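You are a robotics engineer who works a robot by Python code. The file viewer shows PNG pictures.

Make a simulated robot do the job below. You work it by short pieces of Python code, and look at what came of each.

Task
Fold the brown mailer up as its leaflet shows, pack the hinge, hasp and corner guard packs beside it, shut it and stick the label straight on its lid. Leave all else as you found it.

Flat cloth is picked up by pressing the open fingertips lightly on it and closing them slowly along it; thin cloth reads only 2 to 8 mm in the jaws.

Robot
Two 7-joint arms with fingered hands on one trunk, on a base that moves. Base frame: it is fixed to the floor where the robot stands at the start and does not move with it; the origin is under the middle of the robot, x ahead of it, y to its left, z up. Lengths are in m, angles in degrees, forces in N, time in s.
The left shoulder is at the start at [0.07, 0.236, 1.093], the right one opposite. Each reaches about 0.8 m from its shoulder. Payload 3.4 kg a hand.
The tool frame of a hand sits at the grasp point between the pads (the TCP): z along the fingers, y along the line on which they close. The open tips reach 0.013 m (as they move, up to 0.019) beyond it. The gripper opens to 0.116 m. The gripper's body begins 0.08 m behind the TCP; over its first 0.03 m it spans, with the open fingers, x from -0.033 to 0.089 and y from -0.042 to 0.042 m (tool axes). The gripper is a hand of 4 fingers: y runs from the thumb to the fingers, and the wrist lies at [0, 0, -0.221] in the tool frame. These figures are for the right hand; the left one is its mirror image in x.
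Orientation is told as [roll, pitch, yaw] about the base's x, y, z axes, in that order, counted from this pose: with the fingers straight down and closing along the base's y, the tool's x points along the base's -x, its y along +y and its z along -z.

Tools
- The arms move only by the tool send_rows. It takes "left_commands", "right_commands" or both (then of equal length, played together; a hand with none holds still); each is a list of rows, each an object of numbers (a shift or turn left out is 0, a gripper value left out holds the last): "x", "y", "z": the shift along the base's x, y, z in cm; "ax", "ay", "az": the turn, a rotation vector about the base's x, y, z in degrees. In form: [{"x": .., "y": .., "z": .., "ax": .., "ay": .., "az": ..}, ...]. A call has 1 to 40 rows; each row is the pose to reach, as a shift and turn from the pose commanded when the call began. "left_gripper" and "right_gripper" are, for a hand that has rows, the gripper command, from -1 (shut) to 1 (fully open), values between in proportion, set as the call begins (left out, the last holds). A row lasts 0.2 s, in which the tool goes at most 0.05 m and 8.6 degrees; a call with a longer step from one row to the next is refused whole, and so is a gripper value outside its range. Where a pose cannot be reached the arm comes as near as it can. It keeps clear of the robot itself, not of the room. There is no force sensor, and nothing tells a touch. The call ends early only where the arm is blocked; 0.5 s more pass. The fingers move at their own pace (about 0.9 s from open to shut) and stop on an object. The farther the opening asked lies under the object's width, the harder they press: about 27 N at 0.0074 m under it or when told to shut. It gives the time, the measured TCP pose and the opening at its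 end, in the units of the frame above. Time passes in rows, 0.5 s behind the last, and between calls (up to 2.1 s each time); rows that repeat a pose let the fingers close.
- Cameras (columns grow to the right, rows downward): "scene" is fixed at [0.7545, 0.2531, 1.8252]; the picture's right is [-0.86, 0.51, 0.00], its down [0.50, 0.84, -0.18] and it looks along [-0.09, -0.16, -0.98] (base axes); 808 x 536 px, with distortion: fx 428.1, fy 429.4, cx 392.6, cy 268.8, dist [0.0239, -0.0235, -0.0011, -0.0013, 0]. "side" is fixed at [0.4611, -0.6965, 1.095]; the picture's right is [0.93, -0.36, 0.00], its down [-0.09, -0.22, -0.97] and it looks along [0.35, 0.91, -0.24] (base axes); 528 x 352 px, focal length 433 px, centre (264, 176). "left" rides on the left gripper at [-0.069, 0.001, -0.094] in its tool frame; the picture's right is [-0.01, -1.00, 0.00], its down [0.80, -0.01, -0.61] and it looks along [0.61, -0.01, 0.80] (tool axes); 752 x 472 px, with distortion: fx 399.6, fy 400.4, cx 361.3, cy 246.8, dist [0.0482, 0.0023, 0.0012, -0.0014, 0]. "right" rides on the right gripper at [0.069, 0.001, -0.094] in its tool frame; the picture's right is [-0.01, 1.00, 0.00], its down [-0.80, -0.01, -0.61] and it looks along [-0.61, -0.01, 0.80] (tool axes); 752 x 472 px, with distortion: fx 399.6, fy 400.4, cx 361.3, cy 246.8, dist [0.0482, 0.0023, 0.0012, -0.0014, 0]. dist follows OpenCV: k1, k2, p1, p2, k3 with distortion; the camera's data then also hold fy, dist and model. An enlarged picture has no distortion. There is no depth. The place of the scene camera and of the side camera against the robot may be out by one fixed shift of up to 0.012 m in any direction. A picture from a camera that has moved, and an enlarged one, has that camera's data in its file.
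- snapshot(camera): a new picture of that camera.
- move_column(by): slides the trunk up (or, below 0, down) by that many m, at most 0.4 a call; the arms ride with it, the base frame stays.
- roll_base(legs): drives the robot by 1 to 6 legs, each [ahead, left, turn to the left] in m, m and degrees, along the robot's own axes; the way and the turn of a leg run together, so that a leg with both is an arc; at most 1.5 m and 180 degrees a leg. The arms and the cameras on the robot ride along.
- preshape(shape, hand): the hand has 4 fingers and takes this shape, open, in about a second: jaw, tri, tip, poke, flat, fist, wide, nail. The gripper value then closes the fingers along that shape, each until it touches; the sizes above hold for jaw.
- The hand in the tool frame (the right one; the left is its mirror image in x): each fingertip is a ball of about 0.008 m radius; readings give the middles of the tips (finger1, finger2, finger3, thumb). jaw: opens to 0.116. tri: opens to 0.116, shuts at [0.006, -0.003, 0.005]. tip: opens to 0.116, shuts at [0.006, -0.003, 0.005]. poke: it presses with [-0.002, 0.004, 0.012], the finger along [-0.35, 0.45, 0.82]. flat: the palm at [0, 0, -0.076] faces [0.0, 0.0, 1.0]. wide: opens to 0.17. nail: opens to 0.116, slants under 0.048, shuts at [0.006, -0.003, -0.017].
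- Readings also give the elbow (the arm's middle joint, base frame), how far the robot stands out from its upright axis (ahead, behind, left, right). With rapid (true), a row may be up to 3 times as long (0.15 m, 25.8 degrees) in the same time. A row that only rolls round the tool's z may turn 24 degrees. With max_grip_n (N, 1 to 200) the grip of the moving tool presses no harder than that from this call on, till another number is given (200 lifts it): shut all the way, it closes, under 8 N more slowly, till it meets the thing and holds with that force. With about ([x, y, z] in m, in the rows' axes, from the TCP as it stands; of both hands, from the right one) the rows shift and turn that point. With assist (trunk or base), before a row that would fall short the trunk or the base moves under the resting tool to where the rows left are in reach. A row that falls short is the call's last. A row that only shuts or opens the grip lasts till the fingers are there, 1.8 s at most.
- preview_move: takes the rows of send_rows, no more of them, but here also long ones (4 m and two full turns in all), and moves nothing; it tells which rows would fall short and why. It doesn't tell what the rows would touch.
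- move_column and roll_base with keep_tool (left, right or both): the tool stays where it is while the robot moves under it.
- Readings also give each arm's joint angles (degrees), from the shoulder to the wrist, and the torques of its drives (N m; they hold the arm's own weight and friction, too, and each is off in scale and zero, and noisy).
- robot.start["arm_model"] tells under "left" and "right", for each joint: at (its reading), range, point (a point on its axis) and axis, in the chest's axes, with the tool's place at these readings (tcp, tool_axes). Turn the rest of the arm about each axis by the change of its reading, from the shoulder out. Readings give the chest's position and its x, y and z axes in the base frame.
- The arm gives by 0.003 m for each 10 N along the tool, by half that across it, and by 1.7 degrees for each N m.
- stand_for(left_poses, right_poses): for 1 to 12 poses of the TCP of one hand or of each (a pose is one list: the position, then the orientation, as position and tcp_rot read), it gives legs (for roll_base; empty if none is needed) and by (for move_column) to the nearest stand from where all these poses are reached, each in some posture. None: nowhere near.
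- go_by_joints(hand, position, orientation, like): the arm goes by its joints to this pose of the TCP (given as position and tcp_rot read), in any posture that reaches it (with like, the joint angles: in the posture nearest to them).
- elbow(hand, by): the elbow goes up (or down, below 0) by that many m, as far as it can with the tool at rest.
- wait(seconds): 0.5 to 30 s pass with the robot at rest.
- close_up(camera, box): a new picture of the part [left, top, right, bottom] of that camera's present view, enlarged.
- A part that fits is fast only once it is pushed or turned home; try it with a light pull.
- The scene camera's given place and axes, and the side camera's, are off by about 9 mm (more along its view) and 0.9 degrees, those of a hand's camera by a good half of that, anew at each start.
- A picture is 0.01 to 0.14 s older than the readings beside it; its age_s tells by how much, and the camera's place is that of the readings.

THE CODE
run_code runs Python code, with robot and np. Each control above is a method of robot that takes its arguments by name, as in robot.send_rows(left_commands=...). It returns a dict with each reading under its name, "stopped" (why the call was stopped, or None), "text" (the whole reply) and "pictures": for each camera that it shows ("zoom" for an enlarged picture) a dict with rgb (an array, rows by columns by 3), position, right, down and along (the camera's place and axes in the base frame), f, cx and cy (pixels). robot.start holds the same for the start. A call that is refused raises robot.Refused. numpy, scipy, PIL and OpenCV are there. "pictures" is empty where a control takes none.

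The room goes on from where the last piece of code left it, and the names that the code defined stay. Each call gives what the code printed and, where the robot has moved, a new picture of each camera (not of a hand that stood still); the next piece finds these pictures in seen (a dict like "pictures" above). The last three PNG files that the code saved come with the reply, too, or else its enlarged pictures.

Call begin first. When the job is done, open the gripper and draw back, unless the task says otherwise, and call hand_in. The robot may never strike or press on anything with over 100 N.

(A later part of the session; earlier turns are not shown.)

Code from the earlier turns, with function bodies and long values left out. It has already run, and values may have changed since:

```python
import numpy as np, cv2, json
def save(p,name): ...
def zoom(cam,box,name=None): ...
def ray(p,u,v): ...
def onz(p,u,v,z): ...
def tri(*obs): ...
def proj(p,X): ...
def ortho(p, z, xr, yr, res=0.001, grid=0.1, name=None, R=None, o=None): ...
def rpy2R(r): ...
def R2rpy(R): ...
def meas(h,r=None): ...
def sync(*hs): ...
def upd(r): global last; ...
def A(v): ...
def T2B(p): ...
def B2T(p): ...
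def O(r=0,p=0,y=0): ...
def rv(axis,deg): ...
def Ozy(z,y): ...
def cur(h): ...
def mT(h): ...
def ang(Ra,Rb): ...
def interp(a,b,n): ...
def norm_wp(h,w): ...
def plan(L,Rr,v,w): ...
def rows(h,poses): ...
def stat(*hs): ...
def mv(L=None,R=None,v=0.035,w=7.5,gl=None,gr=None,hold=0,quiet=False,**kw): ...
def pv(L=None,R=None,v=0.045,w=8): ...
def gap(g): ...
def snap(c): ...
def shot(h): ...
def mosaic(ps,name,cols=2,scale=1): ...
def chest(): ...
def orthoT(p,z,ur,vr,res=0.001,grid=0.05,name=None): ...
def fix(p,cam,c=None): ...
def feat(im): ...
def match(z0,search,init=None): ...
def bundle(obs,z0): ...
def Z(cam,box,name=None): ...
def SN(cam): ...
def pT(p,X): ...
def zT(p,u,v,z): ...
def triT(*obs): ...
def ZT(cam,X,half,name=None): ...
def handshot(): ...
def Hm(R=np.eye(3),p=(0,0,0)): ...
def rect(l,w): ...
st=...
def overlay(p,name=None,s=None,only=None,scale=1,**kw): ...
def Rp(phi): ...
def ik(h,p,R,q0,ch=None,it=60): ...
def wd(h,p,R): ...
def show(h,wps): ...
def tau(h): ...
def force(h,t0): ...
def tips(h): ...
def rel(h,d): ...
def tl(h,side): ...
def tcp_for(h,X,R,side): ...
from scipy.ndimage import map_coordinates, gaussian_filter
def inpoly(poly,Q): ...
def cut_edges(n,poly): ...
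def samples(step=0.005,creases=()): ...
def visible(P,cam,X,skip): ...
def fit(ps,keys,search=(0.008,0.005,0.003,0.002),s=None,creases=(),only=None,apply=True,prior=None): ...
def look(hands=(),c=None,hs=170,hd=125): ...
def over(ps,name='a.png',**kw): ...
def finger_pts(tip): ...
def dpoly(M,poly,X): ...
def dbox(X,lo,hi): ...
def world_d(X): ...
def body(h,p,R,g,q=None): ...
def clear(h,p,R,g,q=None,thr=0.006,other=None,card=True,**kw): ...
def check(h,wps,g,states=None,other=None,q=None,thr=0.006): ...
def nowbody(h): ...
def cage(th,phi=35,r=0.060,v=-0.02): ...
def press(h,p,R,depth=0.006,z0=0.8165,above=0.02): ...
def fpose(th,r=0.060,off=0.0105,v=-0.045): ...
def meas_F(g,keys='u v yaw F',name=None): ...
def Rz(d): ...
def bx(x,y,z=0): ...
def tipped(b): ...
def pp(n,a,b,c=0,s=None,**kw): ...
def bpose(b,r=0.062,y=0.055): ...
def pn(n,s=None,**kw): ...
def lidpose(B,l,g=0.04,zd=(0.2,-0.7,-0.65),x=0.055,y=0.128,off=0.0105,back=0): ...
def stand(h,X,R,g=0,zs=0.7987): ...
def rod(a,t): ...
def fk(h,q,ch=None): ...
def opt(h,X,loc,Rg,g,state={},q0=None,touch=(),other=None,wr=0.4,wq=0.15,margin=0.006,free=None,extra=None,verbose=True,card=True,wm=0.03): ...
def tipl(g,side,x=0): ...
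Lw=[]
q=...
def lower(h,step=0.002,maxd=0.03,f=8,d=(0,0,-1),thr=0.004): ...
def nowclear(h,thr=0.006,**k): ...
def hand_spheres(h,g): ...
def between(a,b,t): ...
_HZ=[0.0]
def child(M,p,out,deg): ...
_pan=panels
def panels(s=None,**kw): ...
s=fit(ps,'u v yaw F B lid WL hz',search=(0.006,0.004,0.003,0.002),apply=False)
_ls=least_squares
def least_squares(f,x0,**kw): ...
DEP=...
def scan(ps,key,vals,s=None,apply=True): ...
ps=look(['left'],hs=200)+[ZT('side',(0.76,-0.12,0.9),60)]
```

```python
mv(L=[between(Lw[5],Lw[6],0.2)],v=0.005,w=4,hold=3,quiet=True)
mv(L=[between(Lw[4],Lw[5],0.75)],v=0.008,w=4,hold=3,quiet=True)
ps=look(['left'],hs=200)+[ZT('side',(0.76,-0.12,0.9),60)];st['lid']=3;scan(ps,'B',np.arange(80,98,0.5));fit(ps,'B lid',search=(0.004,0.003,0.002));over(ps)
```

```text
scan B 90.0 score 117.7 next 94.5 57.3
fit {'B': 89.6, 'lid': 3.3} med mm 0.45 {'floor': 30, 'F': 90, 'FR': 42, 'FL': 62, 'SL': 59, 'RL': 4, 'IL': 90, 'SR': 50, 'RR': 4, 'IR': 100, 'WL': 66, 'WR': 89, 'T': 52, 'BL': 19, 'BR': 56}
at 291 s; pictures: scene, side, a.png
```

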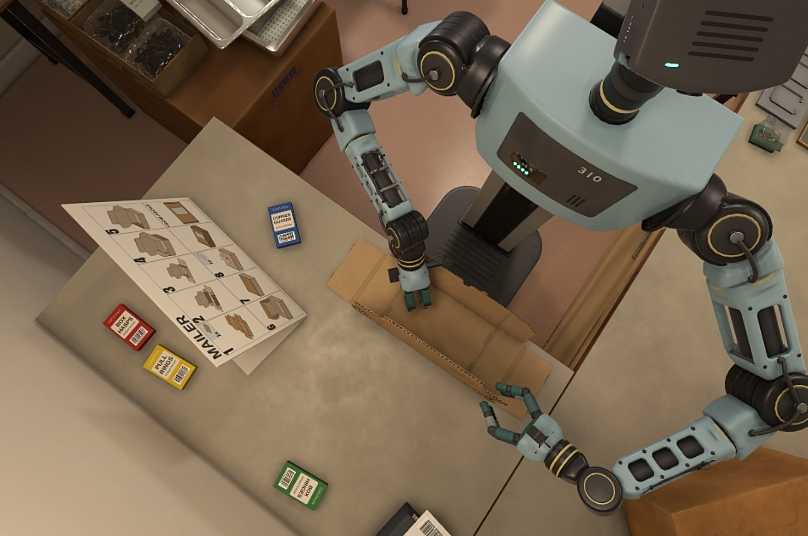

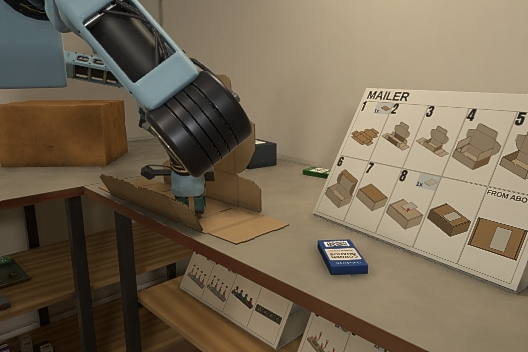

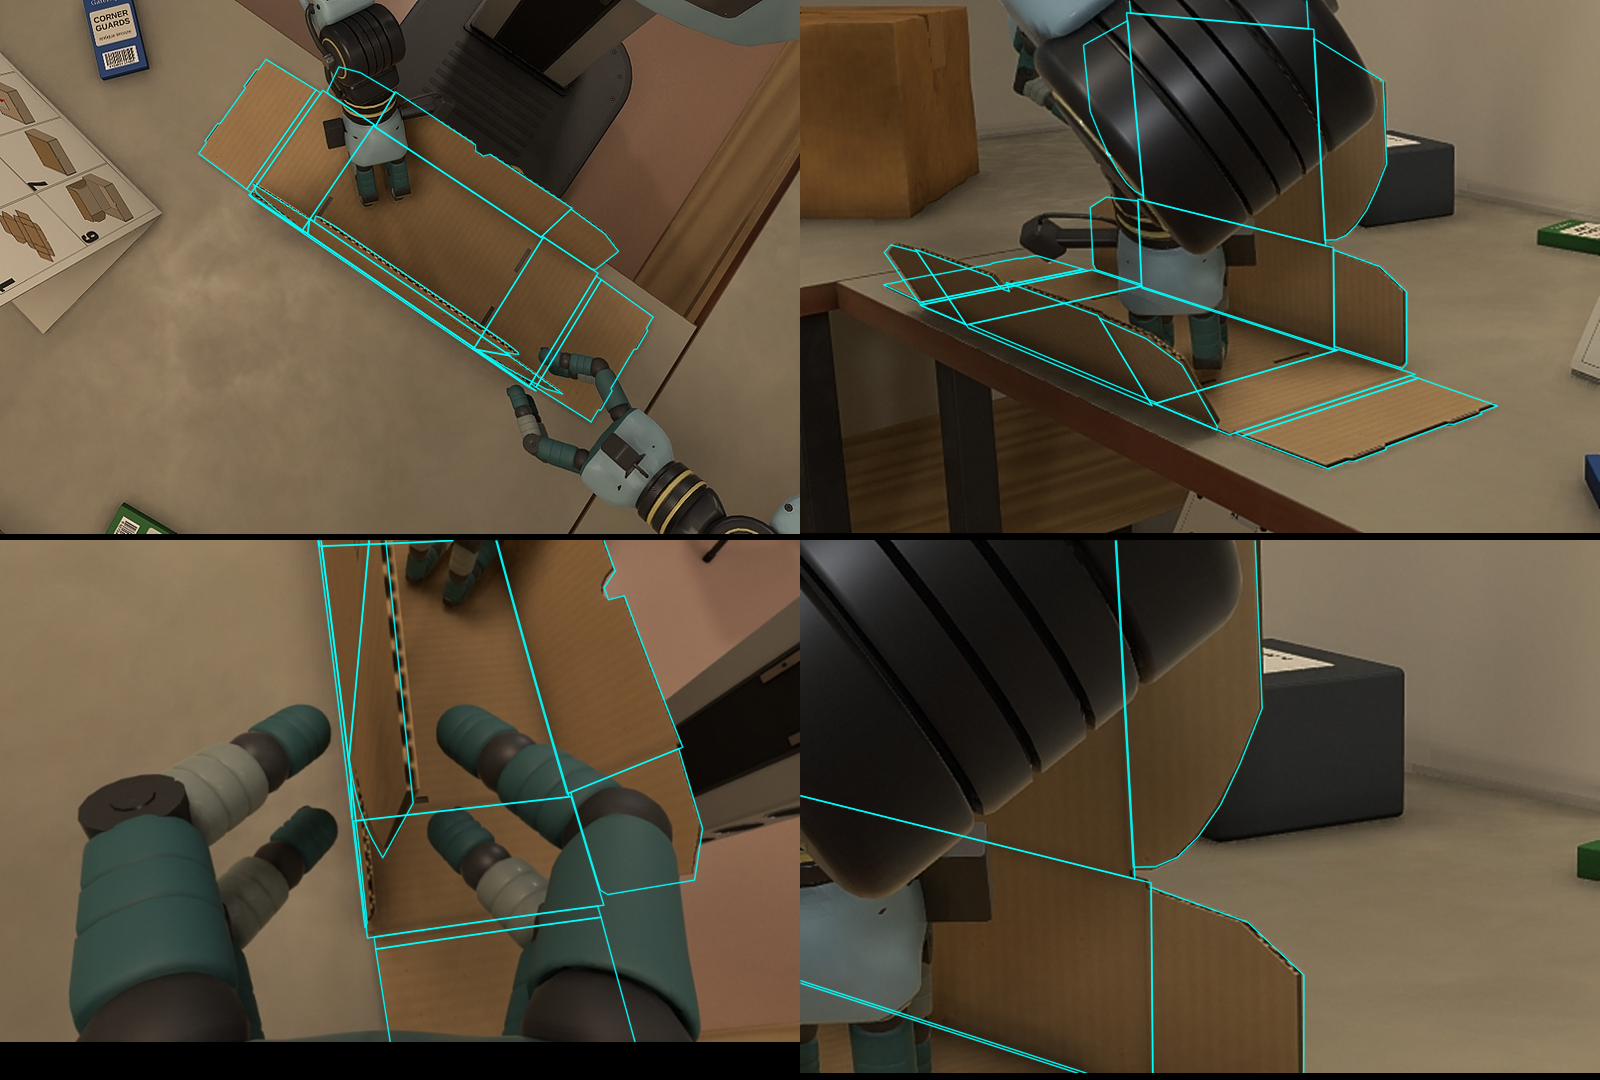

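```python
p0=cur('left')
Wl=[(p0[0]+A([0,0.012,0.05]),None),(p0[0]+A([0,0.035,0.09]),None),((0.68,0.27,1.03),O(0,0,220)),((0.66,0.25,1.0),O(0,0,180))]
check('left',Wl,0.03);mv(L=Wl,v=0.02)
p0=cur('right');Wr=[(p0[0]+A([0,-0.005,0.03]),None),(p0[0]+A([-0.005,-0.02,0.10]),None),((0.62,-0.10,0.94),O(0,0,45))]
check('right',Wr,0);mv(R=Wr,v=0.02)
ps=look(['left','right'],hs=200);fit(ps,'u v yaw F B lid',search=(0.005,0.003,0.002))
def holdpose(h,x,y,state={},Rg=None,other=None,q0=None):
    sg=1 if h=='left' else -1
    if Rg is None: Rg=Ozy((0.1,-0.5*sg,-0.85),(0.1*1,-0.85 if h=='left' else 0.85,0.5))
    return opt(h,bx(x,y,0.0135),tipl(0,0),Rg,0,state,touch=['floor','SL','IL','RL'] if y>0 else ['floor','SR','IR','RR'],free=[(A([0,0,1]),(-0.003,0.003))],extra=lambda p,R:[R[2,0]*30],other=other,q0=q0)
Hl,qHl=holdpose('left',0.012,0.075,dict(F=122))
```

```text
0 [0.747 0.197 1.01 ] d 0.44 [ 59  66 -68  93 134 -72   8]  []
1 [0.747 0.22  1.05 ] d 0.44 [ 62  69 -66  93 136 -78  10]  []
2 [0.68 0.27 1.03] d 0.315 [ 76  72 -71 126  90 -97   3]  []
3 [0.66 0.25 1.  ] d 0.294 [ 72  71 -74 131  86 -93 -31]  []
left p [0.66   0.2494 0.9999] rpy [ -0.3  -0.1 179.9] err mm [ 0.  -0.6 -0.1] deg 0.3 gap 0.0296 q [72.1, 70.6, -73.4, 131.0, 85.3, -93.8, -30.7]
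0 [ 0.666 -0.056  0.841] d 0.311 [ 18  51 -62 127  26 -54  21]  []
1 [ 0.661 -0.071  0.911] d 0.26 [ 22  57 -56 139  35 -61  23]  []
2 [ 0.62 -0.1   0.94] d 0.293 [  55   43  -72  131   67 -101  -53]  []
right p [ 0.6218 -0.0986  0.9404] rpy [ 0.2  0.1 44.9] err mm [1.8 1.4 0.4] deg 0.2 gap 0.0001 q [54.1, 43.1, -70.8, 131.5, 66.3, -101.5, -53.4]
fit {'u': 0.6799, 'v': 0.0197, 'yaw': 1.8, 'F': 61.1, 'B': 89.9, 'lid': 2.1} med mm 0.40 {'floor': 41, 'F': 94, 'FR': 38, 'FL': 59, 'SL': 43, 'RL': 3, 'IL': 81, 'SR': 64, 'RR': 5, 'IR': 110, 'WR': 47, 'T': 58, 'BL': 41, 'BR': 43, 'WL': 2}
l [0.689 0.096 0.815] z [ 0.09 -0.28 -0.96] y [ 0.04 -0.96  0.28] [ 54  46 -88 111  59 -60 -19] c7 miss 0 ['nail3-table:-2', 'nail3-floor:-3']
at 301 s; pictures: scene, right, left, side, 398_zoom.png, 400_zoom.png
```

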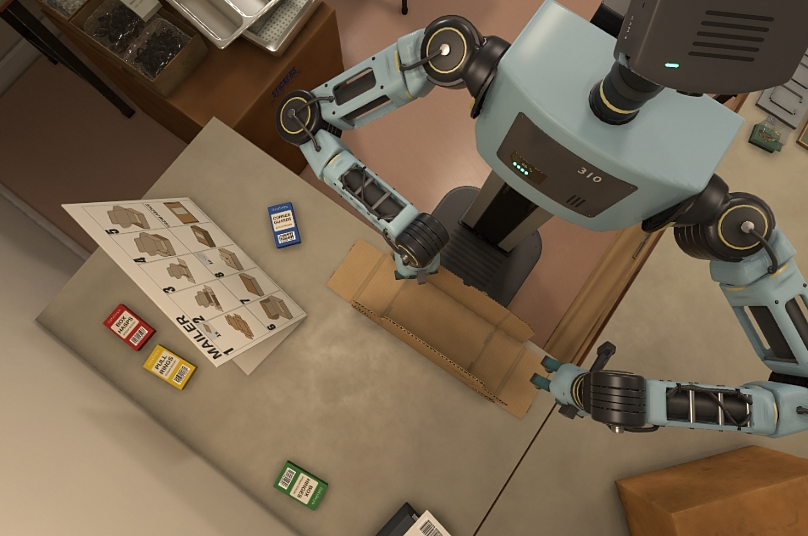

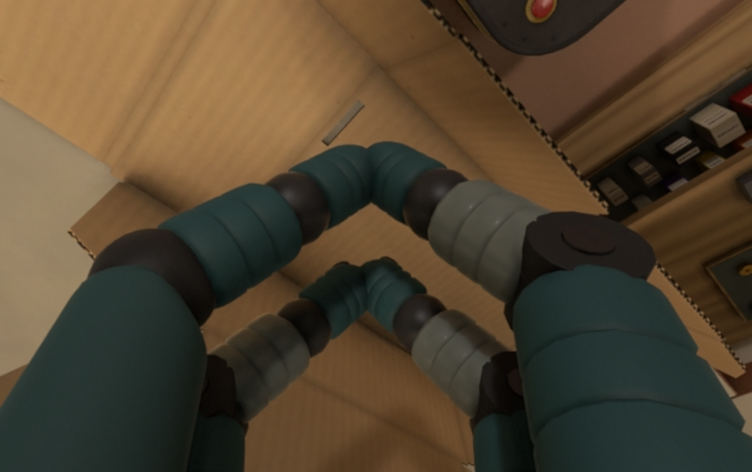

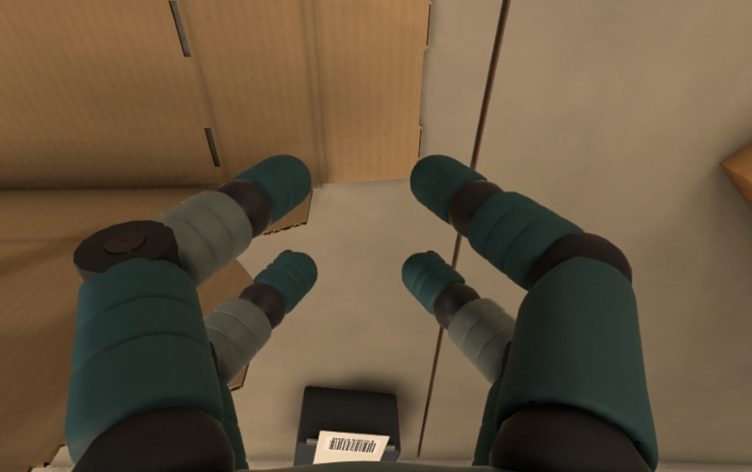

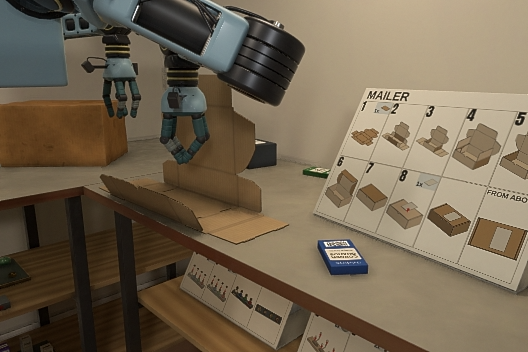

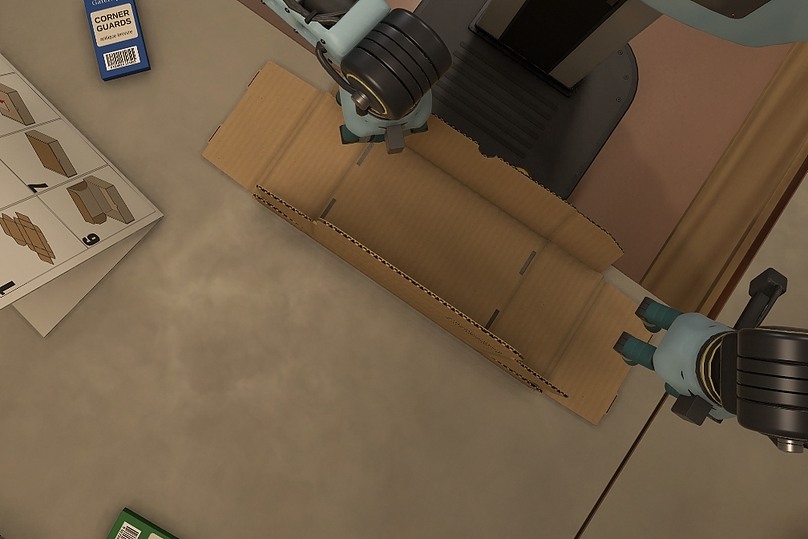

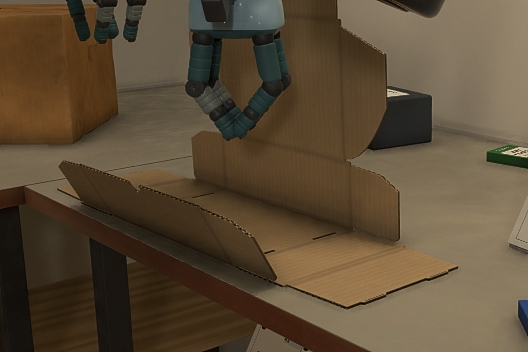

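```python
K=lambda h:h[0].upper()
def go(h,W,**kw): return mv(**{K(h):W},**kw)
def up(P,d): return (P[0]+A([0,0,d]),P[1])
def hold_at(h,P,up_=0.09):
    W=[up(P,up_),up(P,0.008)];check(h,W,0)
    go(h,W[0],quiet=True,**{'g'+h[0]:-1},hold=2);go(h,W[1],v=0.02,hold=1,quiet=True);lower(h,0.003,thr=0.0045)
hold_at('left',Hl)
def fpose(th,g=0.03,r=0.058,off=0.0105,y=0.03):
    R=Rz(st['yaw'])@Rp(np.interp(th,[55,120],[70,92]));X=pp('F',r,y,-off,F=th)
    return (X-R@tipl(g,1),R)
ths=[50,60,70,80,90,100,110,120]
Wr=[(fpose(50)[0]+A([0,0,0.05]),fpose(50)[1])]+[fpose(t) for t in ths]
check('right',Wr,0.03,[{},{}]+[dict(F=t) for t in ths[1:]],other=nowbody('left'));pv(R=Wr)
```

```text
0 [0.689 0.096 0.905] d 0.336 [ 60  49 -81 121  67 -71 -17]  []
1 [0.689 0.096 0.823] d 0.373 [ 53  46 -86 112  59 -62 -19]  ['nail3-floor:3']
lowered 5 at [0.6913 0.0978 0.8165] lag 7.3 F [-2.1  5.9 22.3]
0 [ 0.579 -0.013  0.898] d 0.282 [  59   23  -98  133   36 -102  -74]  []
1 [ 0.579 -0.013  0.848] d 0.308 [  56   23 -104  128   29  -95  -74]  []
2 [ 0.587 -0.013  0.855] d 0.31 [  57   24 -101  127   33  -94  -76]  ['tip1-F:0']
3 [ 0.596 -0.013  0.859] d 0.317 [ 58  25 -98 125  39 -93 -79]  ['tip1-F:1']
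4 [ 0.605 -0.013  0.863] d 0.327 [ 59  25 -95 123  45 -92 -83]  ['tip1-F:1']
5 [ 0.616 -0.012  0.864] d 0.34 [ 59  25 -93 120  50 -91 -87]  ['tip1-F:0']
6 [ 0.627 -0.012  0.864] d 0.356 [ 60  25 -91 116  55 -90 -91]  ['tip1-F:0']
7 [ 0.637 -0.012  0.862] d 0.374 [ 60  24 -89 111  59 -89 -95]  ['tip1-F:0']
8 [ 0.647 -0.011  0.858] d 0.392 [ 60  23 -88 106  63 -89 -99]  ['tip1-F:0']
every row is in reach
right fingertips at the last pose, as now bent (base frame): [[0.603, 0.223, 0.853], [0.588, 0.258, 0.853], [0.596, 0.262, 0.855], [0.611, 0.227, 0.855]]
at 307 s; pictures: scene, left, side
```

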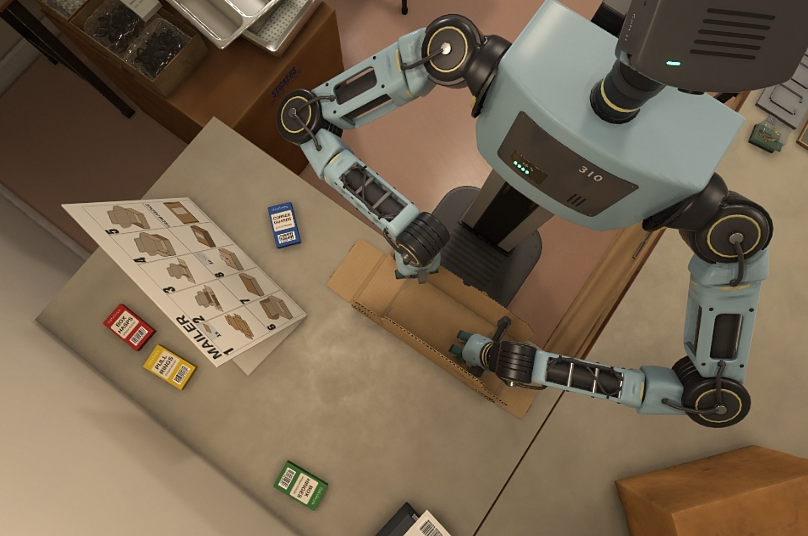

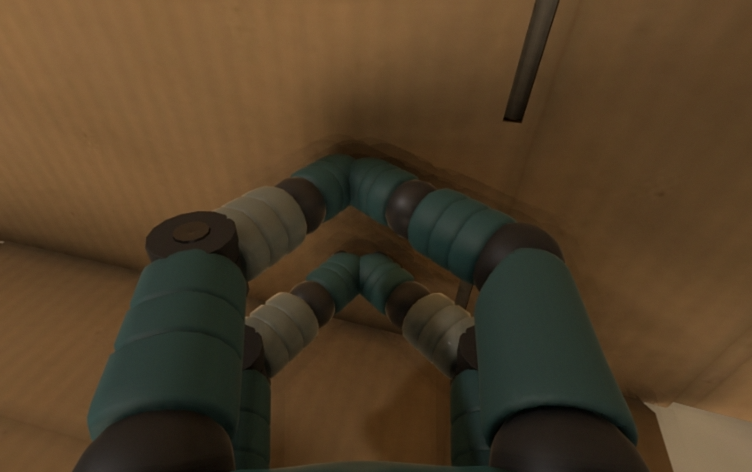

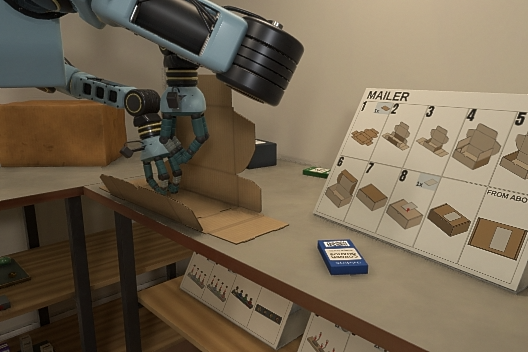

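```python
P50=fpose(50)
mv(R=(P50[0]+A([-0.018,0,0.05]),P50[1]),gr=gap(0.03),quiet=True)
mv(R=[(P50[0]+A([-0.008,0,0.02]),P50[1]),P50],v=0.012,quiet=True)
mv(R=[fpose(t) for t in (60,70,80,90,100,110,120,123)],v=0.008,quiet=True)
upd(robot.wait(seconds=15))
def measure(keys,scans={},hands=('left','right'),name=None,extra=[],**kw):
    ps=look(hands,hs=200,**kw)+extra
    for k,(a,b) in scans.items(): scan(ps,k,np.arange(a,b,1.0 if b-a>14 else 0.5))
    fit(ps,keys,search=(0.004,0.003,0.002))
    if name: over(ps,name)
    return ps
measure('u v yaw F',{'F':(108,130)},['right'])
mv(R=[fpose(t) for t in (110,100,90,80,75)],v=0.008,hold=3,quiet=True)
measure('u v yaw F',{'F':(80,110)},['right'],'a.png');
```

```text
scan F 125.0 score 53.5 next 120.0 32.5
fit {'u': 0.6807, 'v': 0.0193, 'yaw': 2.2, 'F': 122.4} med mm 0.40 {'floor': 23, 'F': 76, 'FR': 37, 'FL': 44, 'SL': 55, 'RL': 2, 'IL': 47, 'SR': 41, 'RR': 3, 'IR': 90, 'WR': 31, 'T': 58, 'BR': 32, 'WL': 7}
scan F 97.0 score 64.1 next 102.0 48.0
fit {'u': 0.6808, 'v': 0.0192, 'yaw': 2.1, 'F': 95.8} med mm 0.40 {'floor': 25, 'F': 80, 'FR': 37, 'SL': 25, 'RL': 2, 'IL': 48, 'SR': 43, 'RR': 4, 'IR': 101, 'WR': 39, 'T': 56, 'FL': 25, 'BR': 32, 'WL': 15}
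at 332 s; pictures: scene, right, side, a.png
```

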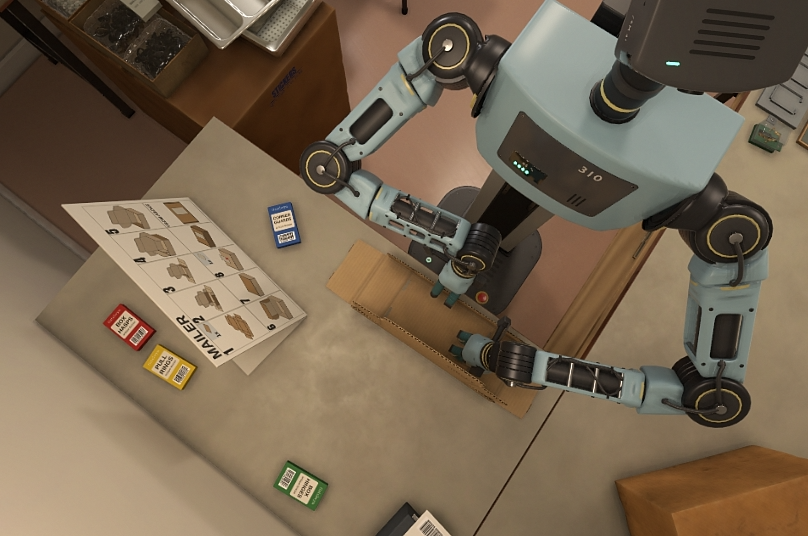

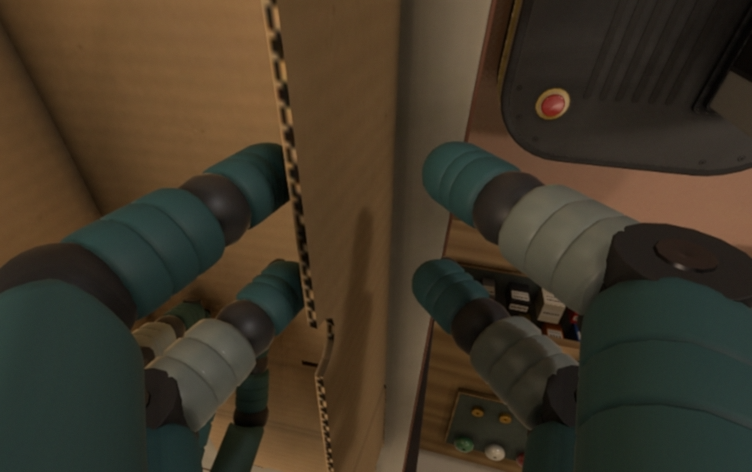

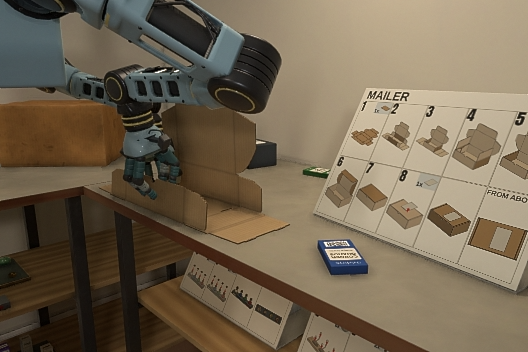

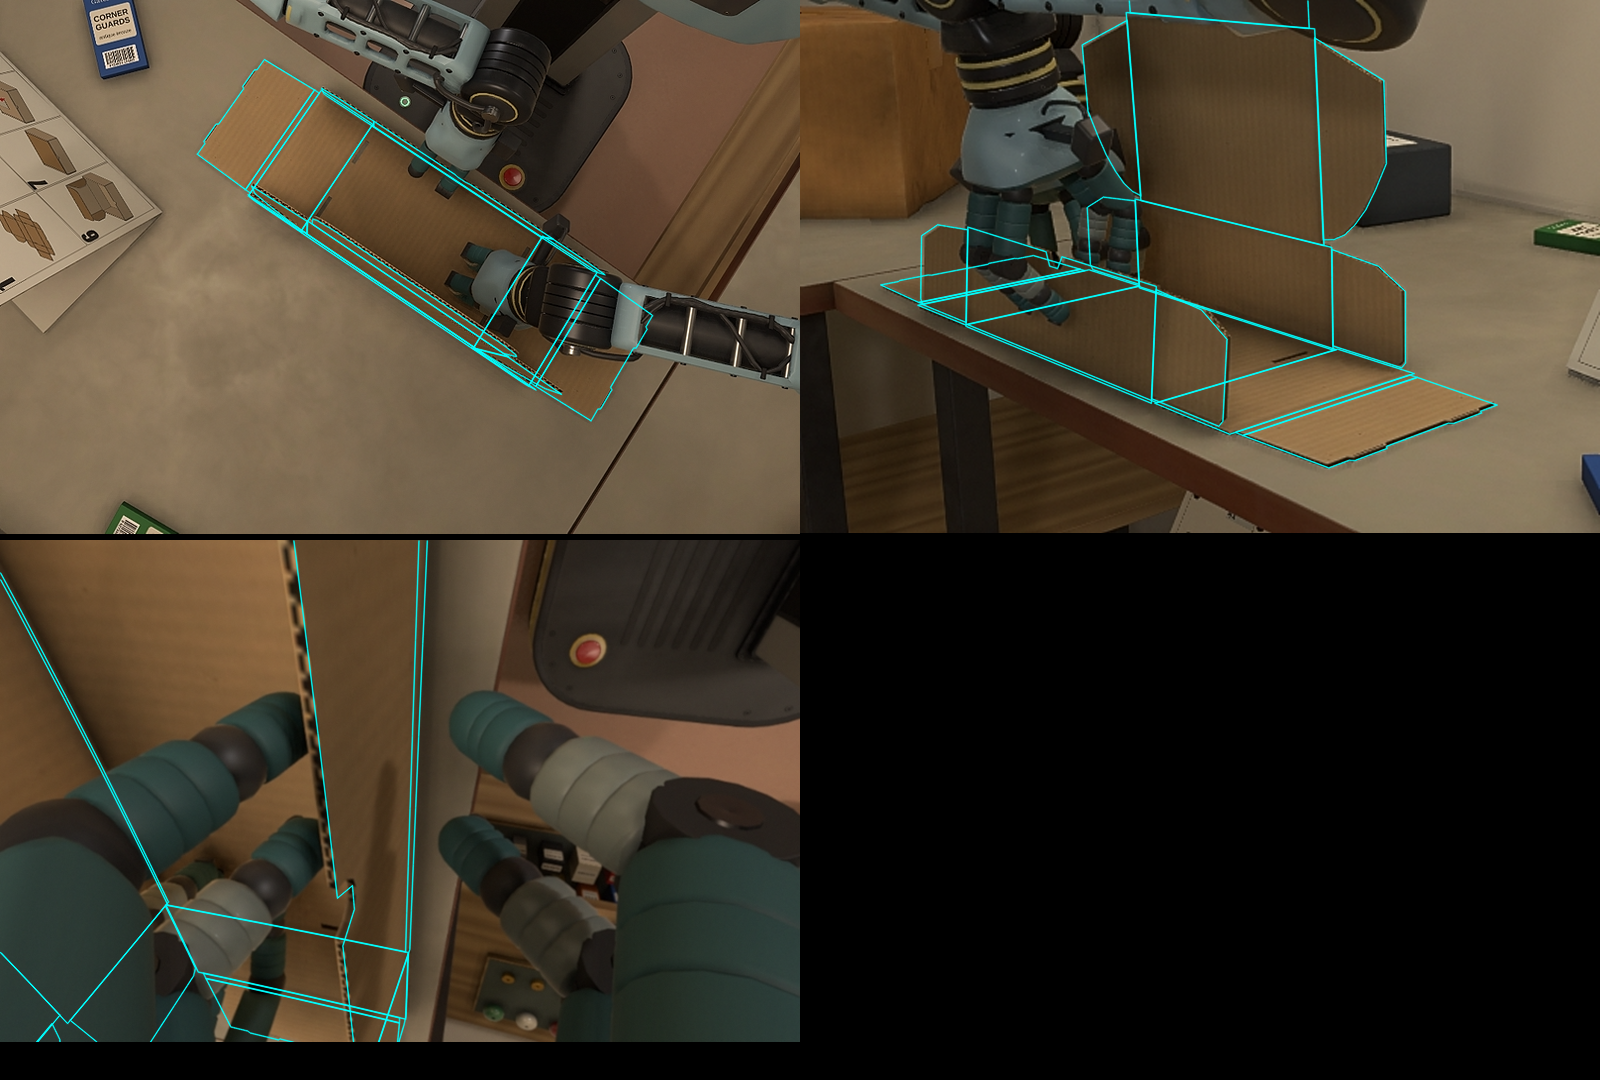

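```python
mv(R=rel('right',(-0.0065,0,0)),v=0.003,hold=2,quiet=True)
mv(R=rel('right',(0.012,0,0)),v=0.006,hold=1,quiet=True)
measure('u v yaw F B',{'F':(83,97)},['right'])
mv(R=rel('right',(0,0,0.05)),v=0.02,quiet=True)
def push_path(h,pan,xy,states,g,tipi,Rg,q0=None,other=None,off=0.0105,side=-1,touch=None,wr=0.5,extra=None,margin=0.006,verbose=True):
    m=1 if h=='right' else -1
    loc=A([(m*x,s*(g/2+0.008),0.005) for x,s in ((.019,1),(-.019,1),(-.019,-1),(.019,-1))])[tipi]
    loc=loc if loc.ndim==1 else loc.mean(0)
    out=[];q=q0;qs=[]
    for i,k in enumerate(states):
        R=Rg(i) if callable(Rg) else (Rg if not out else out[-1][1])
        P_,q=opt(h,pp(pan,*(xy(i) if callable(xy) else xy),side*off,**k),loc,R,g,k,q0=q,touch=touch or [pan],other=other,wr=wr,extra=extra,margin=margin,verbose=verbose);out.append(P_);qs.append(q)
    return out,qs
print(panels()['FR'][1],panels()['BR'][1])
oth=nowbody('left');angs=[0,20,40,60,80,100,120]
# front right ear: hand from above/outside, jaw straddles the ear
WFR,qFR=push_path('right','FR',(0.052,-0.038),[dict(FR=a) for a in angs],0.03,[0],lambda i:Ozy((0.25-0.002*angs[i],0.35,-0.9),-pn('FR',FR=angs[i]*0.9)),other=oth)
WBR,qBR=push_path('right','BR',(0.054,0.03),[dict(BR=a,FR=92) for a in angs],0.03,[3],lambda i:Ozy((0.0,0.7-0.002*angs[i],-0.7),pn('BR',BR=angs[i]*0.9)),other=oth)
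```

```text
scan F 95.5 score 67.2 next 91.0 44.8
fit {'u': 0.6806, 'v': 0.0193, 'yaw': 2.2, 'F': 95.1, 'B': 89.9} med mm 0.38 {'floor': 27, 'F': 82, 'FR': 61, 'FL': 62, 'SL': 39, 'RL': 2, 'IL': 50, 'SR': 43, 'RR': 4, 'IR': 101, 'T': 54, 'BR': 32, 'WL': 8, 'WR': 35}
[(0, -0.003), (0.068, -0.003), (0.0715, -0.007), (0.0715, -0.0565), (0.046, -0.069), (0, -0.0725)] [(0, 0.003), (0.068, 0.003), (0.0715, 0.007), (0.0715, 0.0565), (0.046, 0.069), (0, 0.0725)]
r [ 0.625 -0.137  0.851] z [ 0.22  0.22 -0.95] y [-0.98  0.06 -0.21] [  49   65  -88  135   42  -63 -100] c0 miss 0 ['tip1-FR:-1']
r [ 0.635 -0.132  0.852] z [ 0.25  0.32 -0.91] y [-0.91 -0.24 -0.33] [  49   68  -88  134   44  -53 -122] c0 miss 0 ['tip1-FR:-1']
r [ 0.643 -0.122  0.85 ] z [ 0.21  0.35 -0.91] y [-0.74 -0.55 -0.38] [  50   65  -88  131   49  -52 -146] c0 miss 0 ['tip1-FR:-1']
r [ 0.645 -0.108  0.843] z [ 0.26  0.27 -0.93] y [-0.42 -0.83 -0.36] [  50   59  -90  131   40  -60 -162] c0 miss 0 ['tip1-FR:-1']
r [ 0.647 -0.093  0.835] z [ 0.14  0.01 -0.99] y [-0.18 -0.98 -0.03] [  87   34 -123  121   59  -63 -162] c2 miss 0 ['tip1-FR:-1']
r [ 0.667 -0.078  0.851] z [ 0.06  0.52 -0.85] y [-0.63 -0.64 -0.44] [  99   45 -139  118   83  -19 -162] c128 miss 2 ['mid1-F:2', 'mid1-FR:-9']
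r [ 0.657 -0.064  0.854] z [ 0.62  0.54 -0.56] y [-0.46 -0.32 -0.83] [  65   56 -126  130  -32  -44  -79] c271 miss 2 ['mid1-F:-8', 'tip0-FR:0']
r [ 0.752 -0.136  0.844] z [-0.01  0.61 -0.79] y [-1.    0.04  0.04] [  59   54  -87   91  109  -50 -157] c0 miss 0 ['tip3-BR:0']
r [ 0.736 -0.136  0.848] z [-0.01  0.68 -0.74] y [-0.98  0.15  0.14] [  58   58  -88   94  116  -46 -155] c0 miss 0 ['tip2-BR:-1']
r [ 0.725 -0.128  0.851] z [-0.    0.69 -0.72] y [-0.88  0.34  0.32] [  57   59  -88   97  115  -44 -138] c0 miss 0 ['tip2-BR:-0']
r [ 0.72  -0.119  0.855] z [-0.08  0.79 -0.61] y [-0.67  0.41  0.61] [  55   56  -88   90  131  -49 -133] c0 miss 0 ['nail3-BR:-1']
r [ 0.719 -0.102  0.852] z [ 0.07  0.72 -0.69] y [-0.36  0.67  0.65] [ 58  59 -92 102 114 -35 -93] c0 miss 0 ['nail2-BR:-1']
r [ 0.724 -0.089  0.85 ] z [ 0.16  0.69 -0.7 ] y [0.03 0.71 0.71] [ 56  59 -91 106 100 -29 -58] c0 miss 0 ['nail3-BR:-1']
r [ 0.739 -0.092  0.84 ] z [ 0.3   0.83 -0.48] y [0.67 0.18 0.72] [ 48  59 -92  98 156 -19 -73] c206 miss 6 ['tip1-B:-2', 'mid3-FR:4', 'mid0-BR:-3', 'prox2-SR:4', 'prox0-WR:1']
at 335 s; pictures: scene, right, side, 432_zoom.png, 434_zoom.png
```

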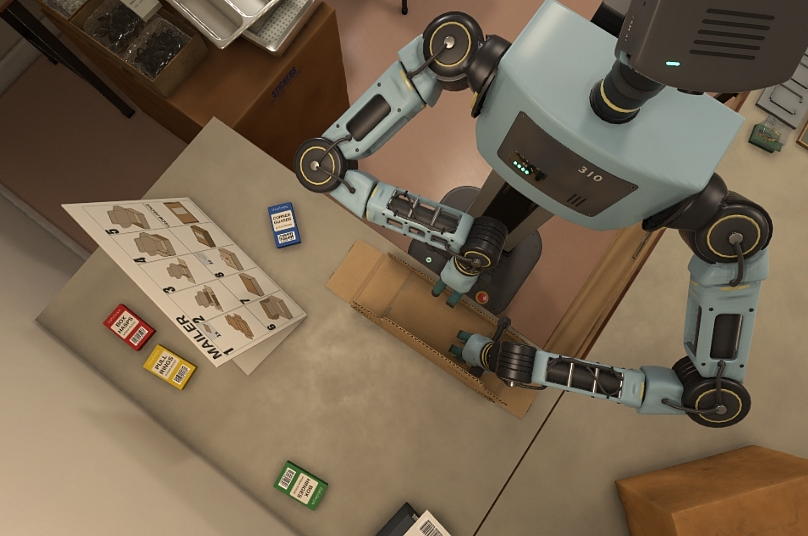

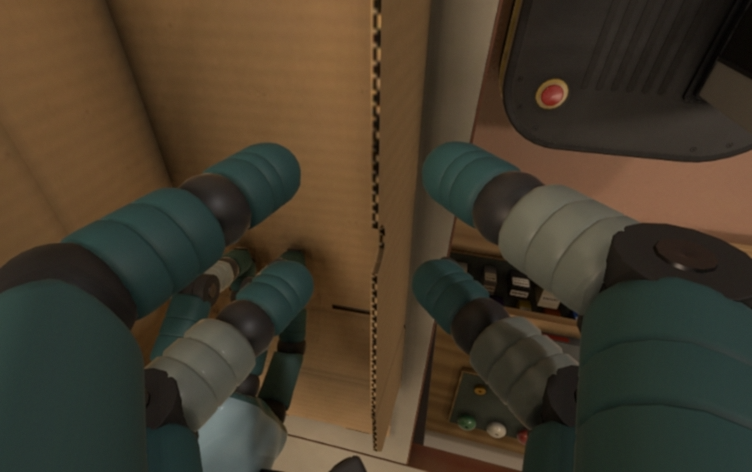

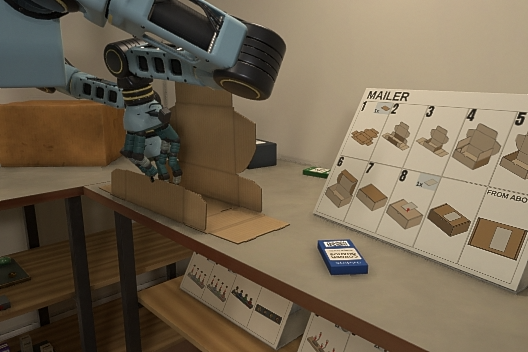

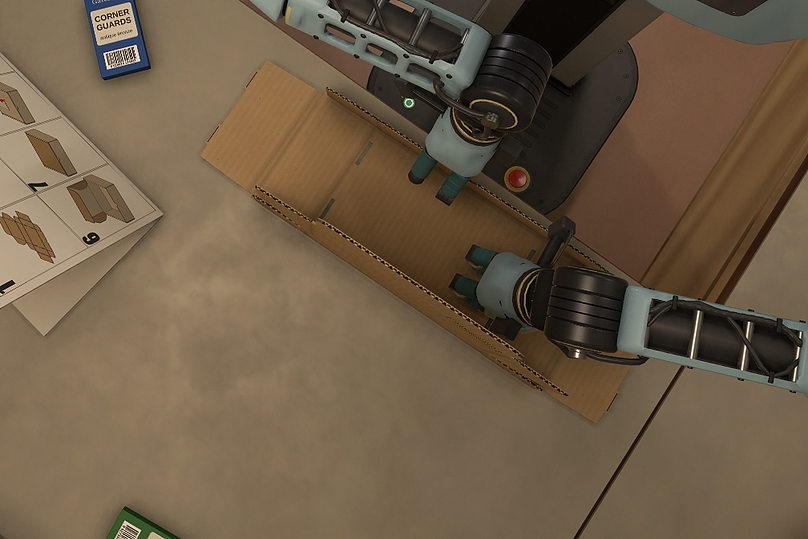

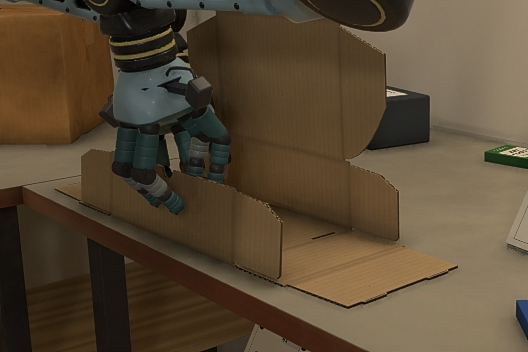

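```python
R_=cur('right')[1]
Pc=(pp('F',0.058,0.03,0,F=95)-R_@A([0,0,0.005]),R_)
mv(R=Pc,v=0.012,quiet=True)
mv(R=(pp('F',0.058,0.03,0.0093,F=89.5)-R_@tl('right',-1),R_),v=0.004,hold=2,quiet=True)
mv(R=rel('right',(0.012,0,0)),v=0.006,hold=1,quiet=True)
measure('u v yaw F B',{'F':(83,97)},['right'],'a.png')
GS=-0.006
def yawed(z,xh):   # tool z, and the horizontal direction of tool x
    z=A(z)/np.linalg.norm(z);x=A([np.cos(np.radians(xh)),np.sin(np.radians(xh)),0]);x-=z*(x@z);x/=np.linalg.norm(x);return np.stack([x,np.cross(z,x),z],1)
angs=[0,20,40,60,80,100,122]
WFR,qFR=push_path('right','FR',(0.054,-0.03),[dict(FR=a) for a in angs],GS,[1,2],lambda i:yawed((0.3-0.002*angs[i],0.5,-0.8),180+angs[i]*0.4),other=oth,off=0.012)
WBR,qBR=push_path('right','BR',(0.056,0.03),[dict(BR=a,FR=92) for a in angs],GS,[0,3],lambda i:yawed((-0.15+0.001*angs[i],0.7,-0.7),180-angs[i]*0.4),other=oth,off=0.012)
```

```text
scan F 91.5 score 65.0 next 96.5 47.0
fit {'u': 0.6808, 'v': 0.0193, 'yaw': 2.1, 'F': 91.9, 'B': 89.9} med mm 0.41 {'floor': 28, 'F': 81, 'FR': 58, 'FL': 57, 'SL': 37, 'RL': 2, 'IL': 44, 'SR': 44, 'RR': 4, 'IR': 101, 'WR': 40, 'T': 59, 'BR': 34, 'WL': 16, 'BL': 1}
r [ 0.58  -0.157  0.829] z [ 0.18  0.46 -0.87] y [-0.05  0.89  0.46] [ 38  80 -88 135  48 -34 -27] c0 miss 0 ['tip2-FR:2']
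r [ 0.599 -0.158  0.827] z [ 0.25  0.5  -0.83] y [-0.11  0.87  0.49] [ 37  80 -88 132  45 -28 -28] c0 miss 0 ['tip1-FR:1']
r [ 0.618 -0.154  0.826] z [ 0.19  0.54 -0.82] y [-0.23  0.83  0.5 ] [ 41  77 -88 127  65 -28 -51] c0 miss 0 ['tip1-FR:0']
r [ 0.634 -0.145  0.826] z [ 0.01  0.66 -0.75] y [-0.33  0.71  0.62] [ 46  71 -88 114 104 -35 -90] c0 miss 0 ['nail1-FR:-1']
r [ 0.648 -0.134  0.826] z [-0.22  0.64 -0.74] y [-0.53  0.55  0.64] [  53   60  -89  101  113  -53 -109] c0 miss 0 ['nail1-FR:-1']
r [ 0.656 -0.119  0.826] z [-0.39  0.55 -0.74] y [-0.66  0.39  0.64] [  57   50  -90   91  114  -65 -118] c1 miss 0 ['nail1-FR:-1']
r [ 0.666 -0.096  0.84 ] z [-0.07 -0.51 -0.86] y [-0.99 -0.08  0.12] [  64   15  -98   91   63 -108 -105] c115 miss 1 ['mid1-FR:-9', 'wrist-other:28']
r [ 0.795 -0.152  0.831] z [-0.1   0.56 -0.82] y [-0.03  0.82  0.56] [ 62  43 -87  71 113 -61 -80] c0 miss 0 ['mid0-BR:2']
r [ 0.775 -0.156  0.829] z [-0.13  0.68 -0.73] y [0.1  0.74 0.67] [ 60  46 -88  70 125 -61 -84] c0 miss 0 ['tip0-BR:1']
r [ 0.756 -0.152  0.827] z [-0.13  0.71 -0.69] y [0.2  0.71 0.68] [ 58  49 -88  74 127 -59 -80] c0 miss 0 ['tip0-BR:1']
r [ 0.738 -0.144  0.827] z [-0.04  0.7  -0.71] y [0.34 0.68 0.65] [ 56  55 -88  86 122 -49 -66] c0 miss 0 ['nail0-BR:-1']
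r [ 0.724 -0.132  0.826] z [ 0.15  0.7  -0.7 ] y [0.51 0.55 0.66] [ 52  62 -90 100 113 -30 -47] c0 miss 0 ['nail0-BR:-1']
r [ 0.718 -0.114  0.826] z [ 0.21  0.71 -0.67] y [0.54 0.49 0.69] [ 49  62 -89 104 108 -24 -40] c2 miss 0 ['nail0-BR:-2']
r [ 0.72  -0.093  0.833] z [ 0.47  0.72 -0.52] y [0.15 0.51 0.84] [ 35  62 -83 110  49  -3  -9] c14 miss 2 ['mid3-FR:4', 'nail1-BR:-3']
at 339 s; pictures: scene, right, side, a.png
```

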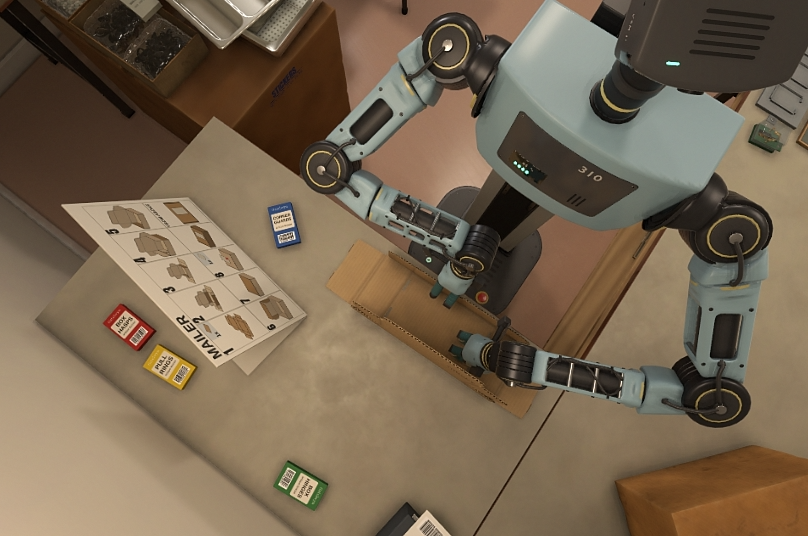

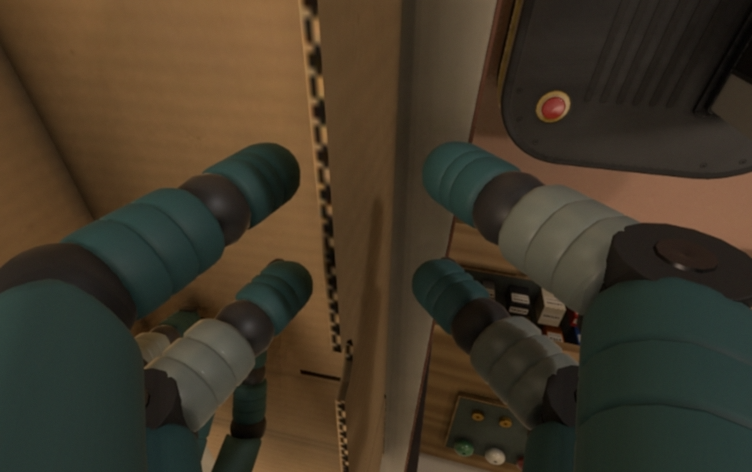

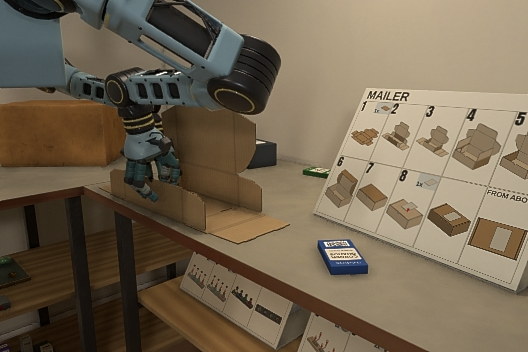

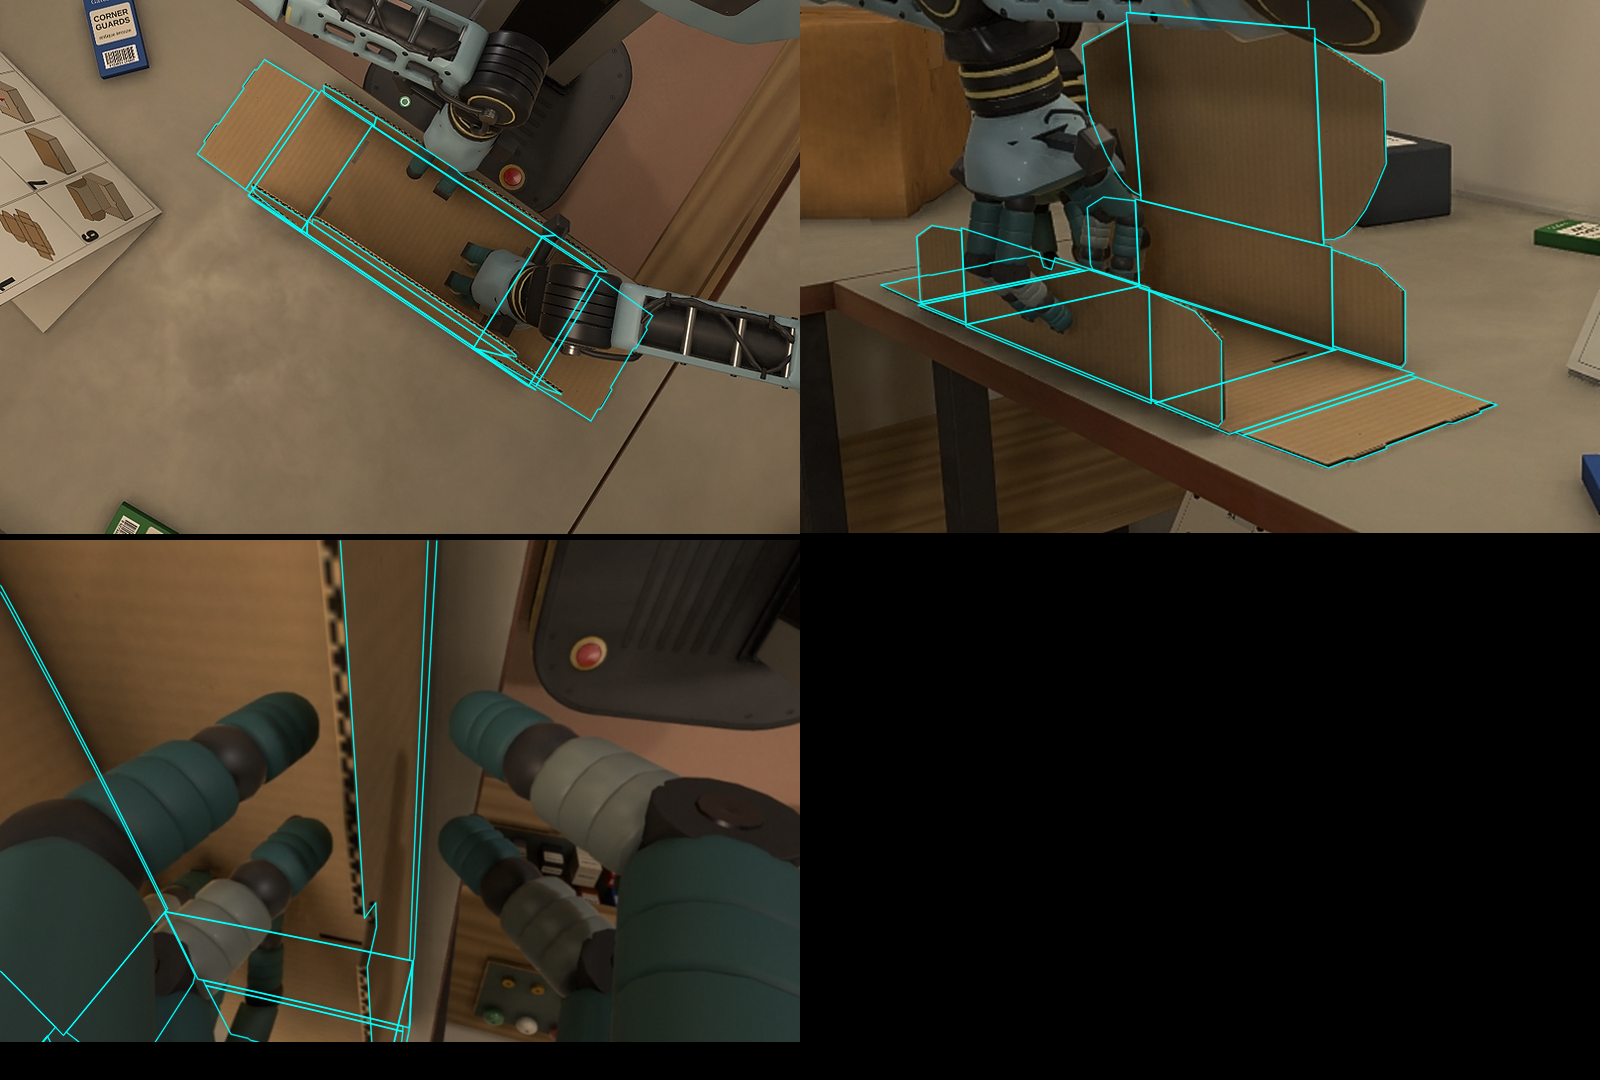

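```python
mv(R=rel('right',(-0.015,0,0)),v=0.004,hold=2,quiet=True)
mv(R=rel('right',(0.014,0,0)),v=0.006,hold=1,quiet=True)
measure('u v yaw F',{'F':(83,97)},['right'])
mv(R=rel('right',(0,0,0.05)),v=0.02,quiet=True)
def tloc(h,g,idx):
    m=1 if h=='right' else -1
    return A([(m*x,s*(g/2+0.008),0.005) for x,s in ((.019,1),(-.019,1),(-.019,-1),(.019,-1))])[idx].mean(0)
def touch_pose(h,pan,xy,k,R,g,idx,side=-1,gapd=-0.0008):
    M,poly=panels(**k)[pan];n=M[:3,2]*side;C,r,nm=hand_spheres(h,g);sel=A([s.startswith(('tip','nail','mid','prox')) for s in nm])
    X=(M@A([*xy,0,1]))[:3];p=X-R@tloc(h,g,idx);Y=C[sel]@R.T
    for o in np.arange(0.05,0,-0.0003):
        if (dpoly(M,poly,Y+p+n*o)-0.0015-r[sel]).min()<gapd: break
    return (p+n*o,R)
def side_R(h,head,el):
    # hand pointing along heading (deg, box frame), el below level; tool x level; same joint-7 branch as the start
    z=A([np.cos(np.radians(head))*np.cos(np.radians(el)),np.sin(np.radians(head))*np.cos(np.radians(el)),-np.sin(np.radians(el))])
    return Rz(st['yaw'])@Ozy(z,A([np.cos(np.radians(head)),np.sin(np.radians(head)),1e-6]) if el>45 else A([0,0,1]))
angs=[0,15,30,45,60,75,90,103]
def ear_paths(h):
    sg=1 if h=='right' else -1;s='R' if h=='right' else 'L'
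    near,far=[0,3],[1,2]     # camera side is toward the robot for both hands
    Fy=np.sign(panels()['F'+s][1][0][1]);By=np.sign(panels()['B'+s][1][0][1])
    WF=[touch_pose(h,'F'+s,(0.055,Fy*0.03),{'F'+s:a},side_R(h,sg*(68+a*0.40),42),GS,far) for a in angs]
    WB=[touch_pose(h,'B'+s,(0.056,By*0.03),{'B'+s:a},side_R(h,sg*(100-a*0.28),42),GS,near) for a in angs]
    return WF,WB
WF,WB=ear_paths('right')
q=check('right',[up(WF[0],0.08)]+WF,GS,[{}]+[dict(FR=a) for a in angs],other=oth)
q=check('right',[up(WB[0],0.08)]+WB,GS,[dict(FR=75)]+[dict(BR=a,FR=75) for a in angs],other=oth,q=q)
```

```text
scan F 88.5 score 64.4 next 84.0 49.2
fit {'u': 0.6807, 'v': 0.0193, 'yaw': 2.2, 'F': 87.7} med mm 0.39 {'floor': 29, 'F': 67, 'FR': 53, 'FL': 49, 'SL': 40, 'RL': 2, 'IL': 52, 'SR': 44, 'RR': 4, 'IR': 101, 'WR': 38, 'T': 54, 'BL': 3, 'BR': 32, 'WL': 15}
Traceback (most recent call last):
  File "code56", line 26, in <module>
    WF,WB=ear_paths('right')
          ~~~~~~~~~^^^^^^^^^
  File "code56", line 23, in ear_paths
    WF=[touch_pose(h,'F'+s,(0.055,Fy*0.03),{'F'+s:a},side_R(h,sg*(68+a*0.40),42),GS,far) for a in angs]
        ~~~~~~~~~~^^^^^^^^^^^^^^^^^^^^^^^^^^^^^^^^^^^^^^^^^^^^^^^^^^^^^^^^^^^^^^^^^^^^^^
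  File "code56", line 10, in touch_pose
    X=(M@A([*xy,0,1]))[:3];p=X-R@tloc(h,g,idx);Y=C[sel]@R.T
                                                 ~^^^^^
IndexError: arrays used as indices must be of integer (or boolean) type
at 343 s; pictures: scene, right, side, 450_zoom.png, 452_zoom.png
```

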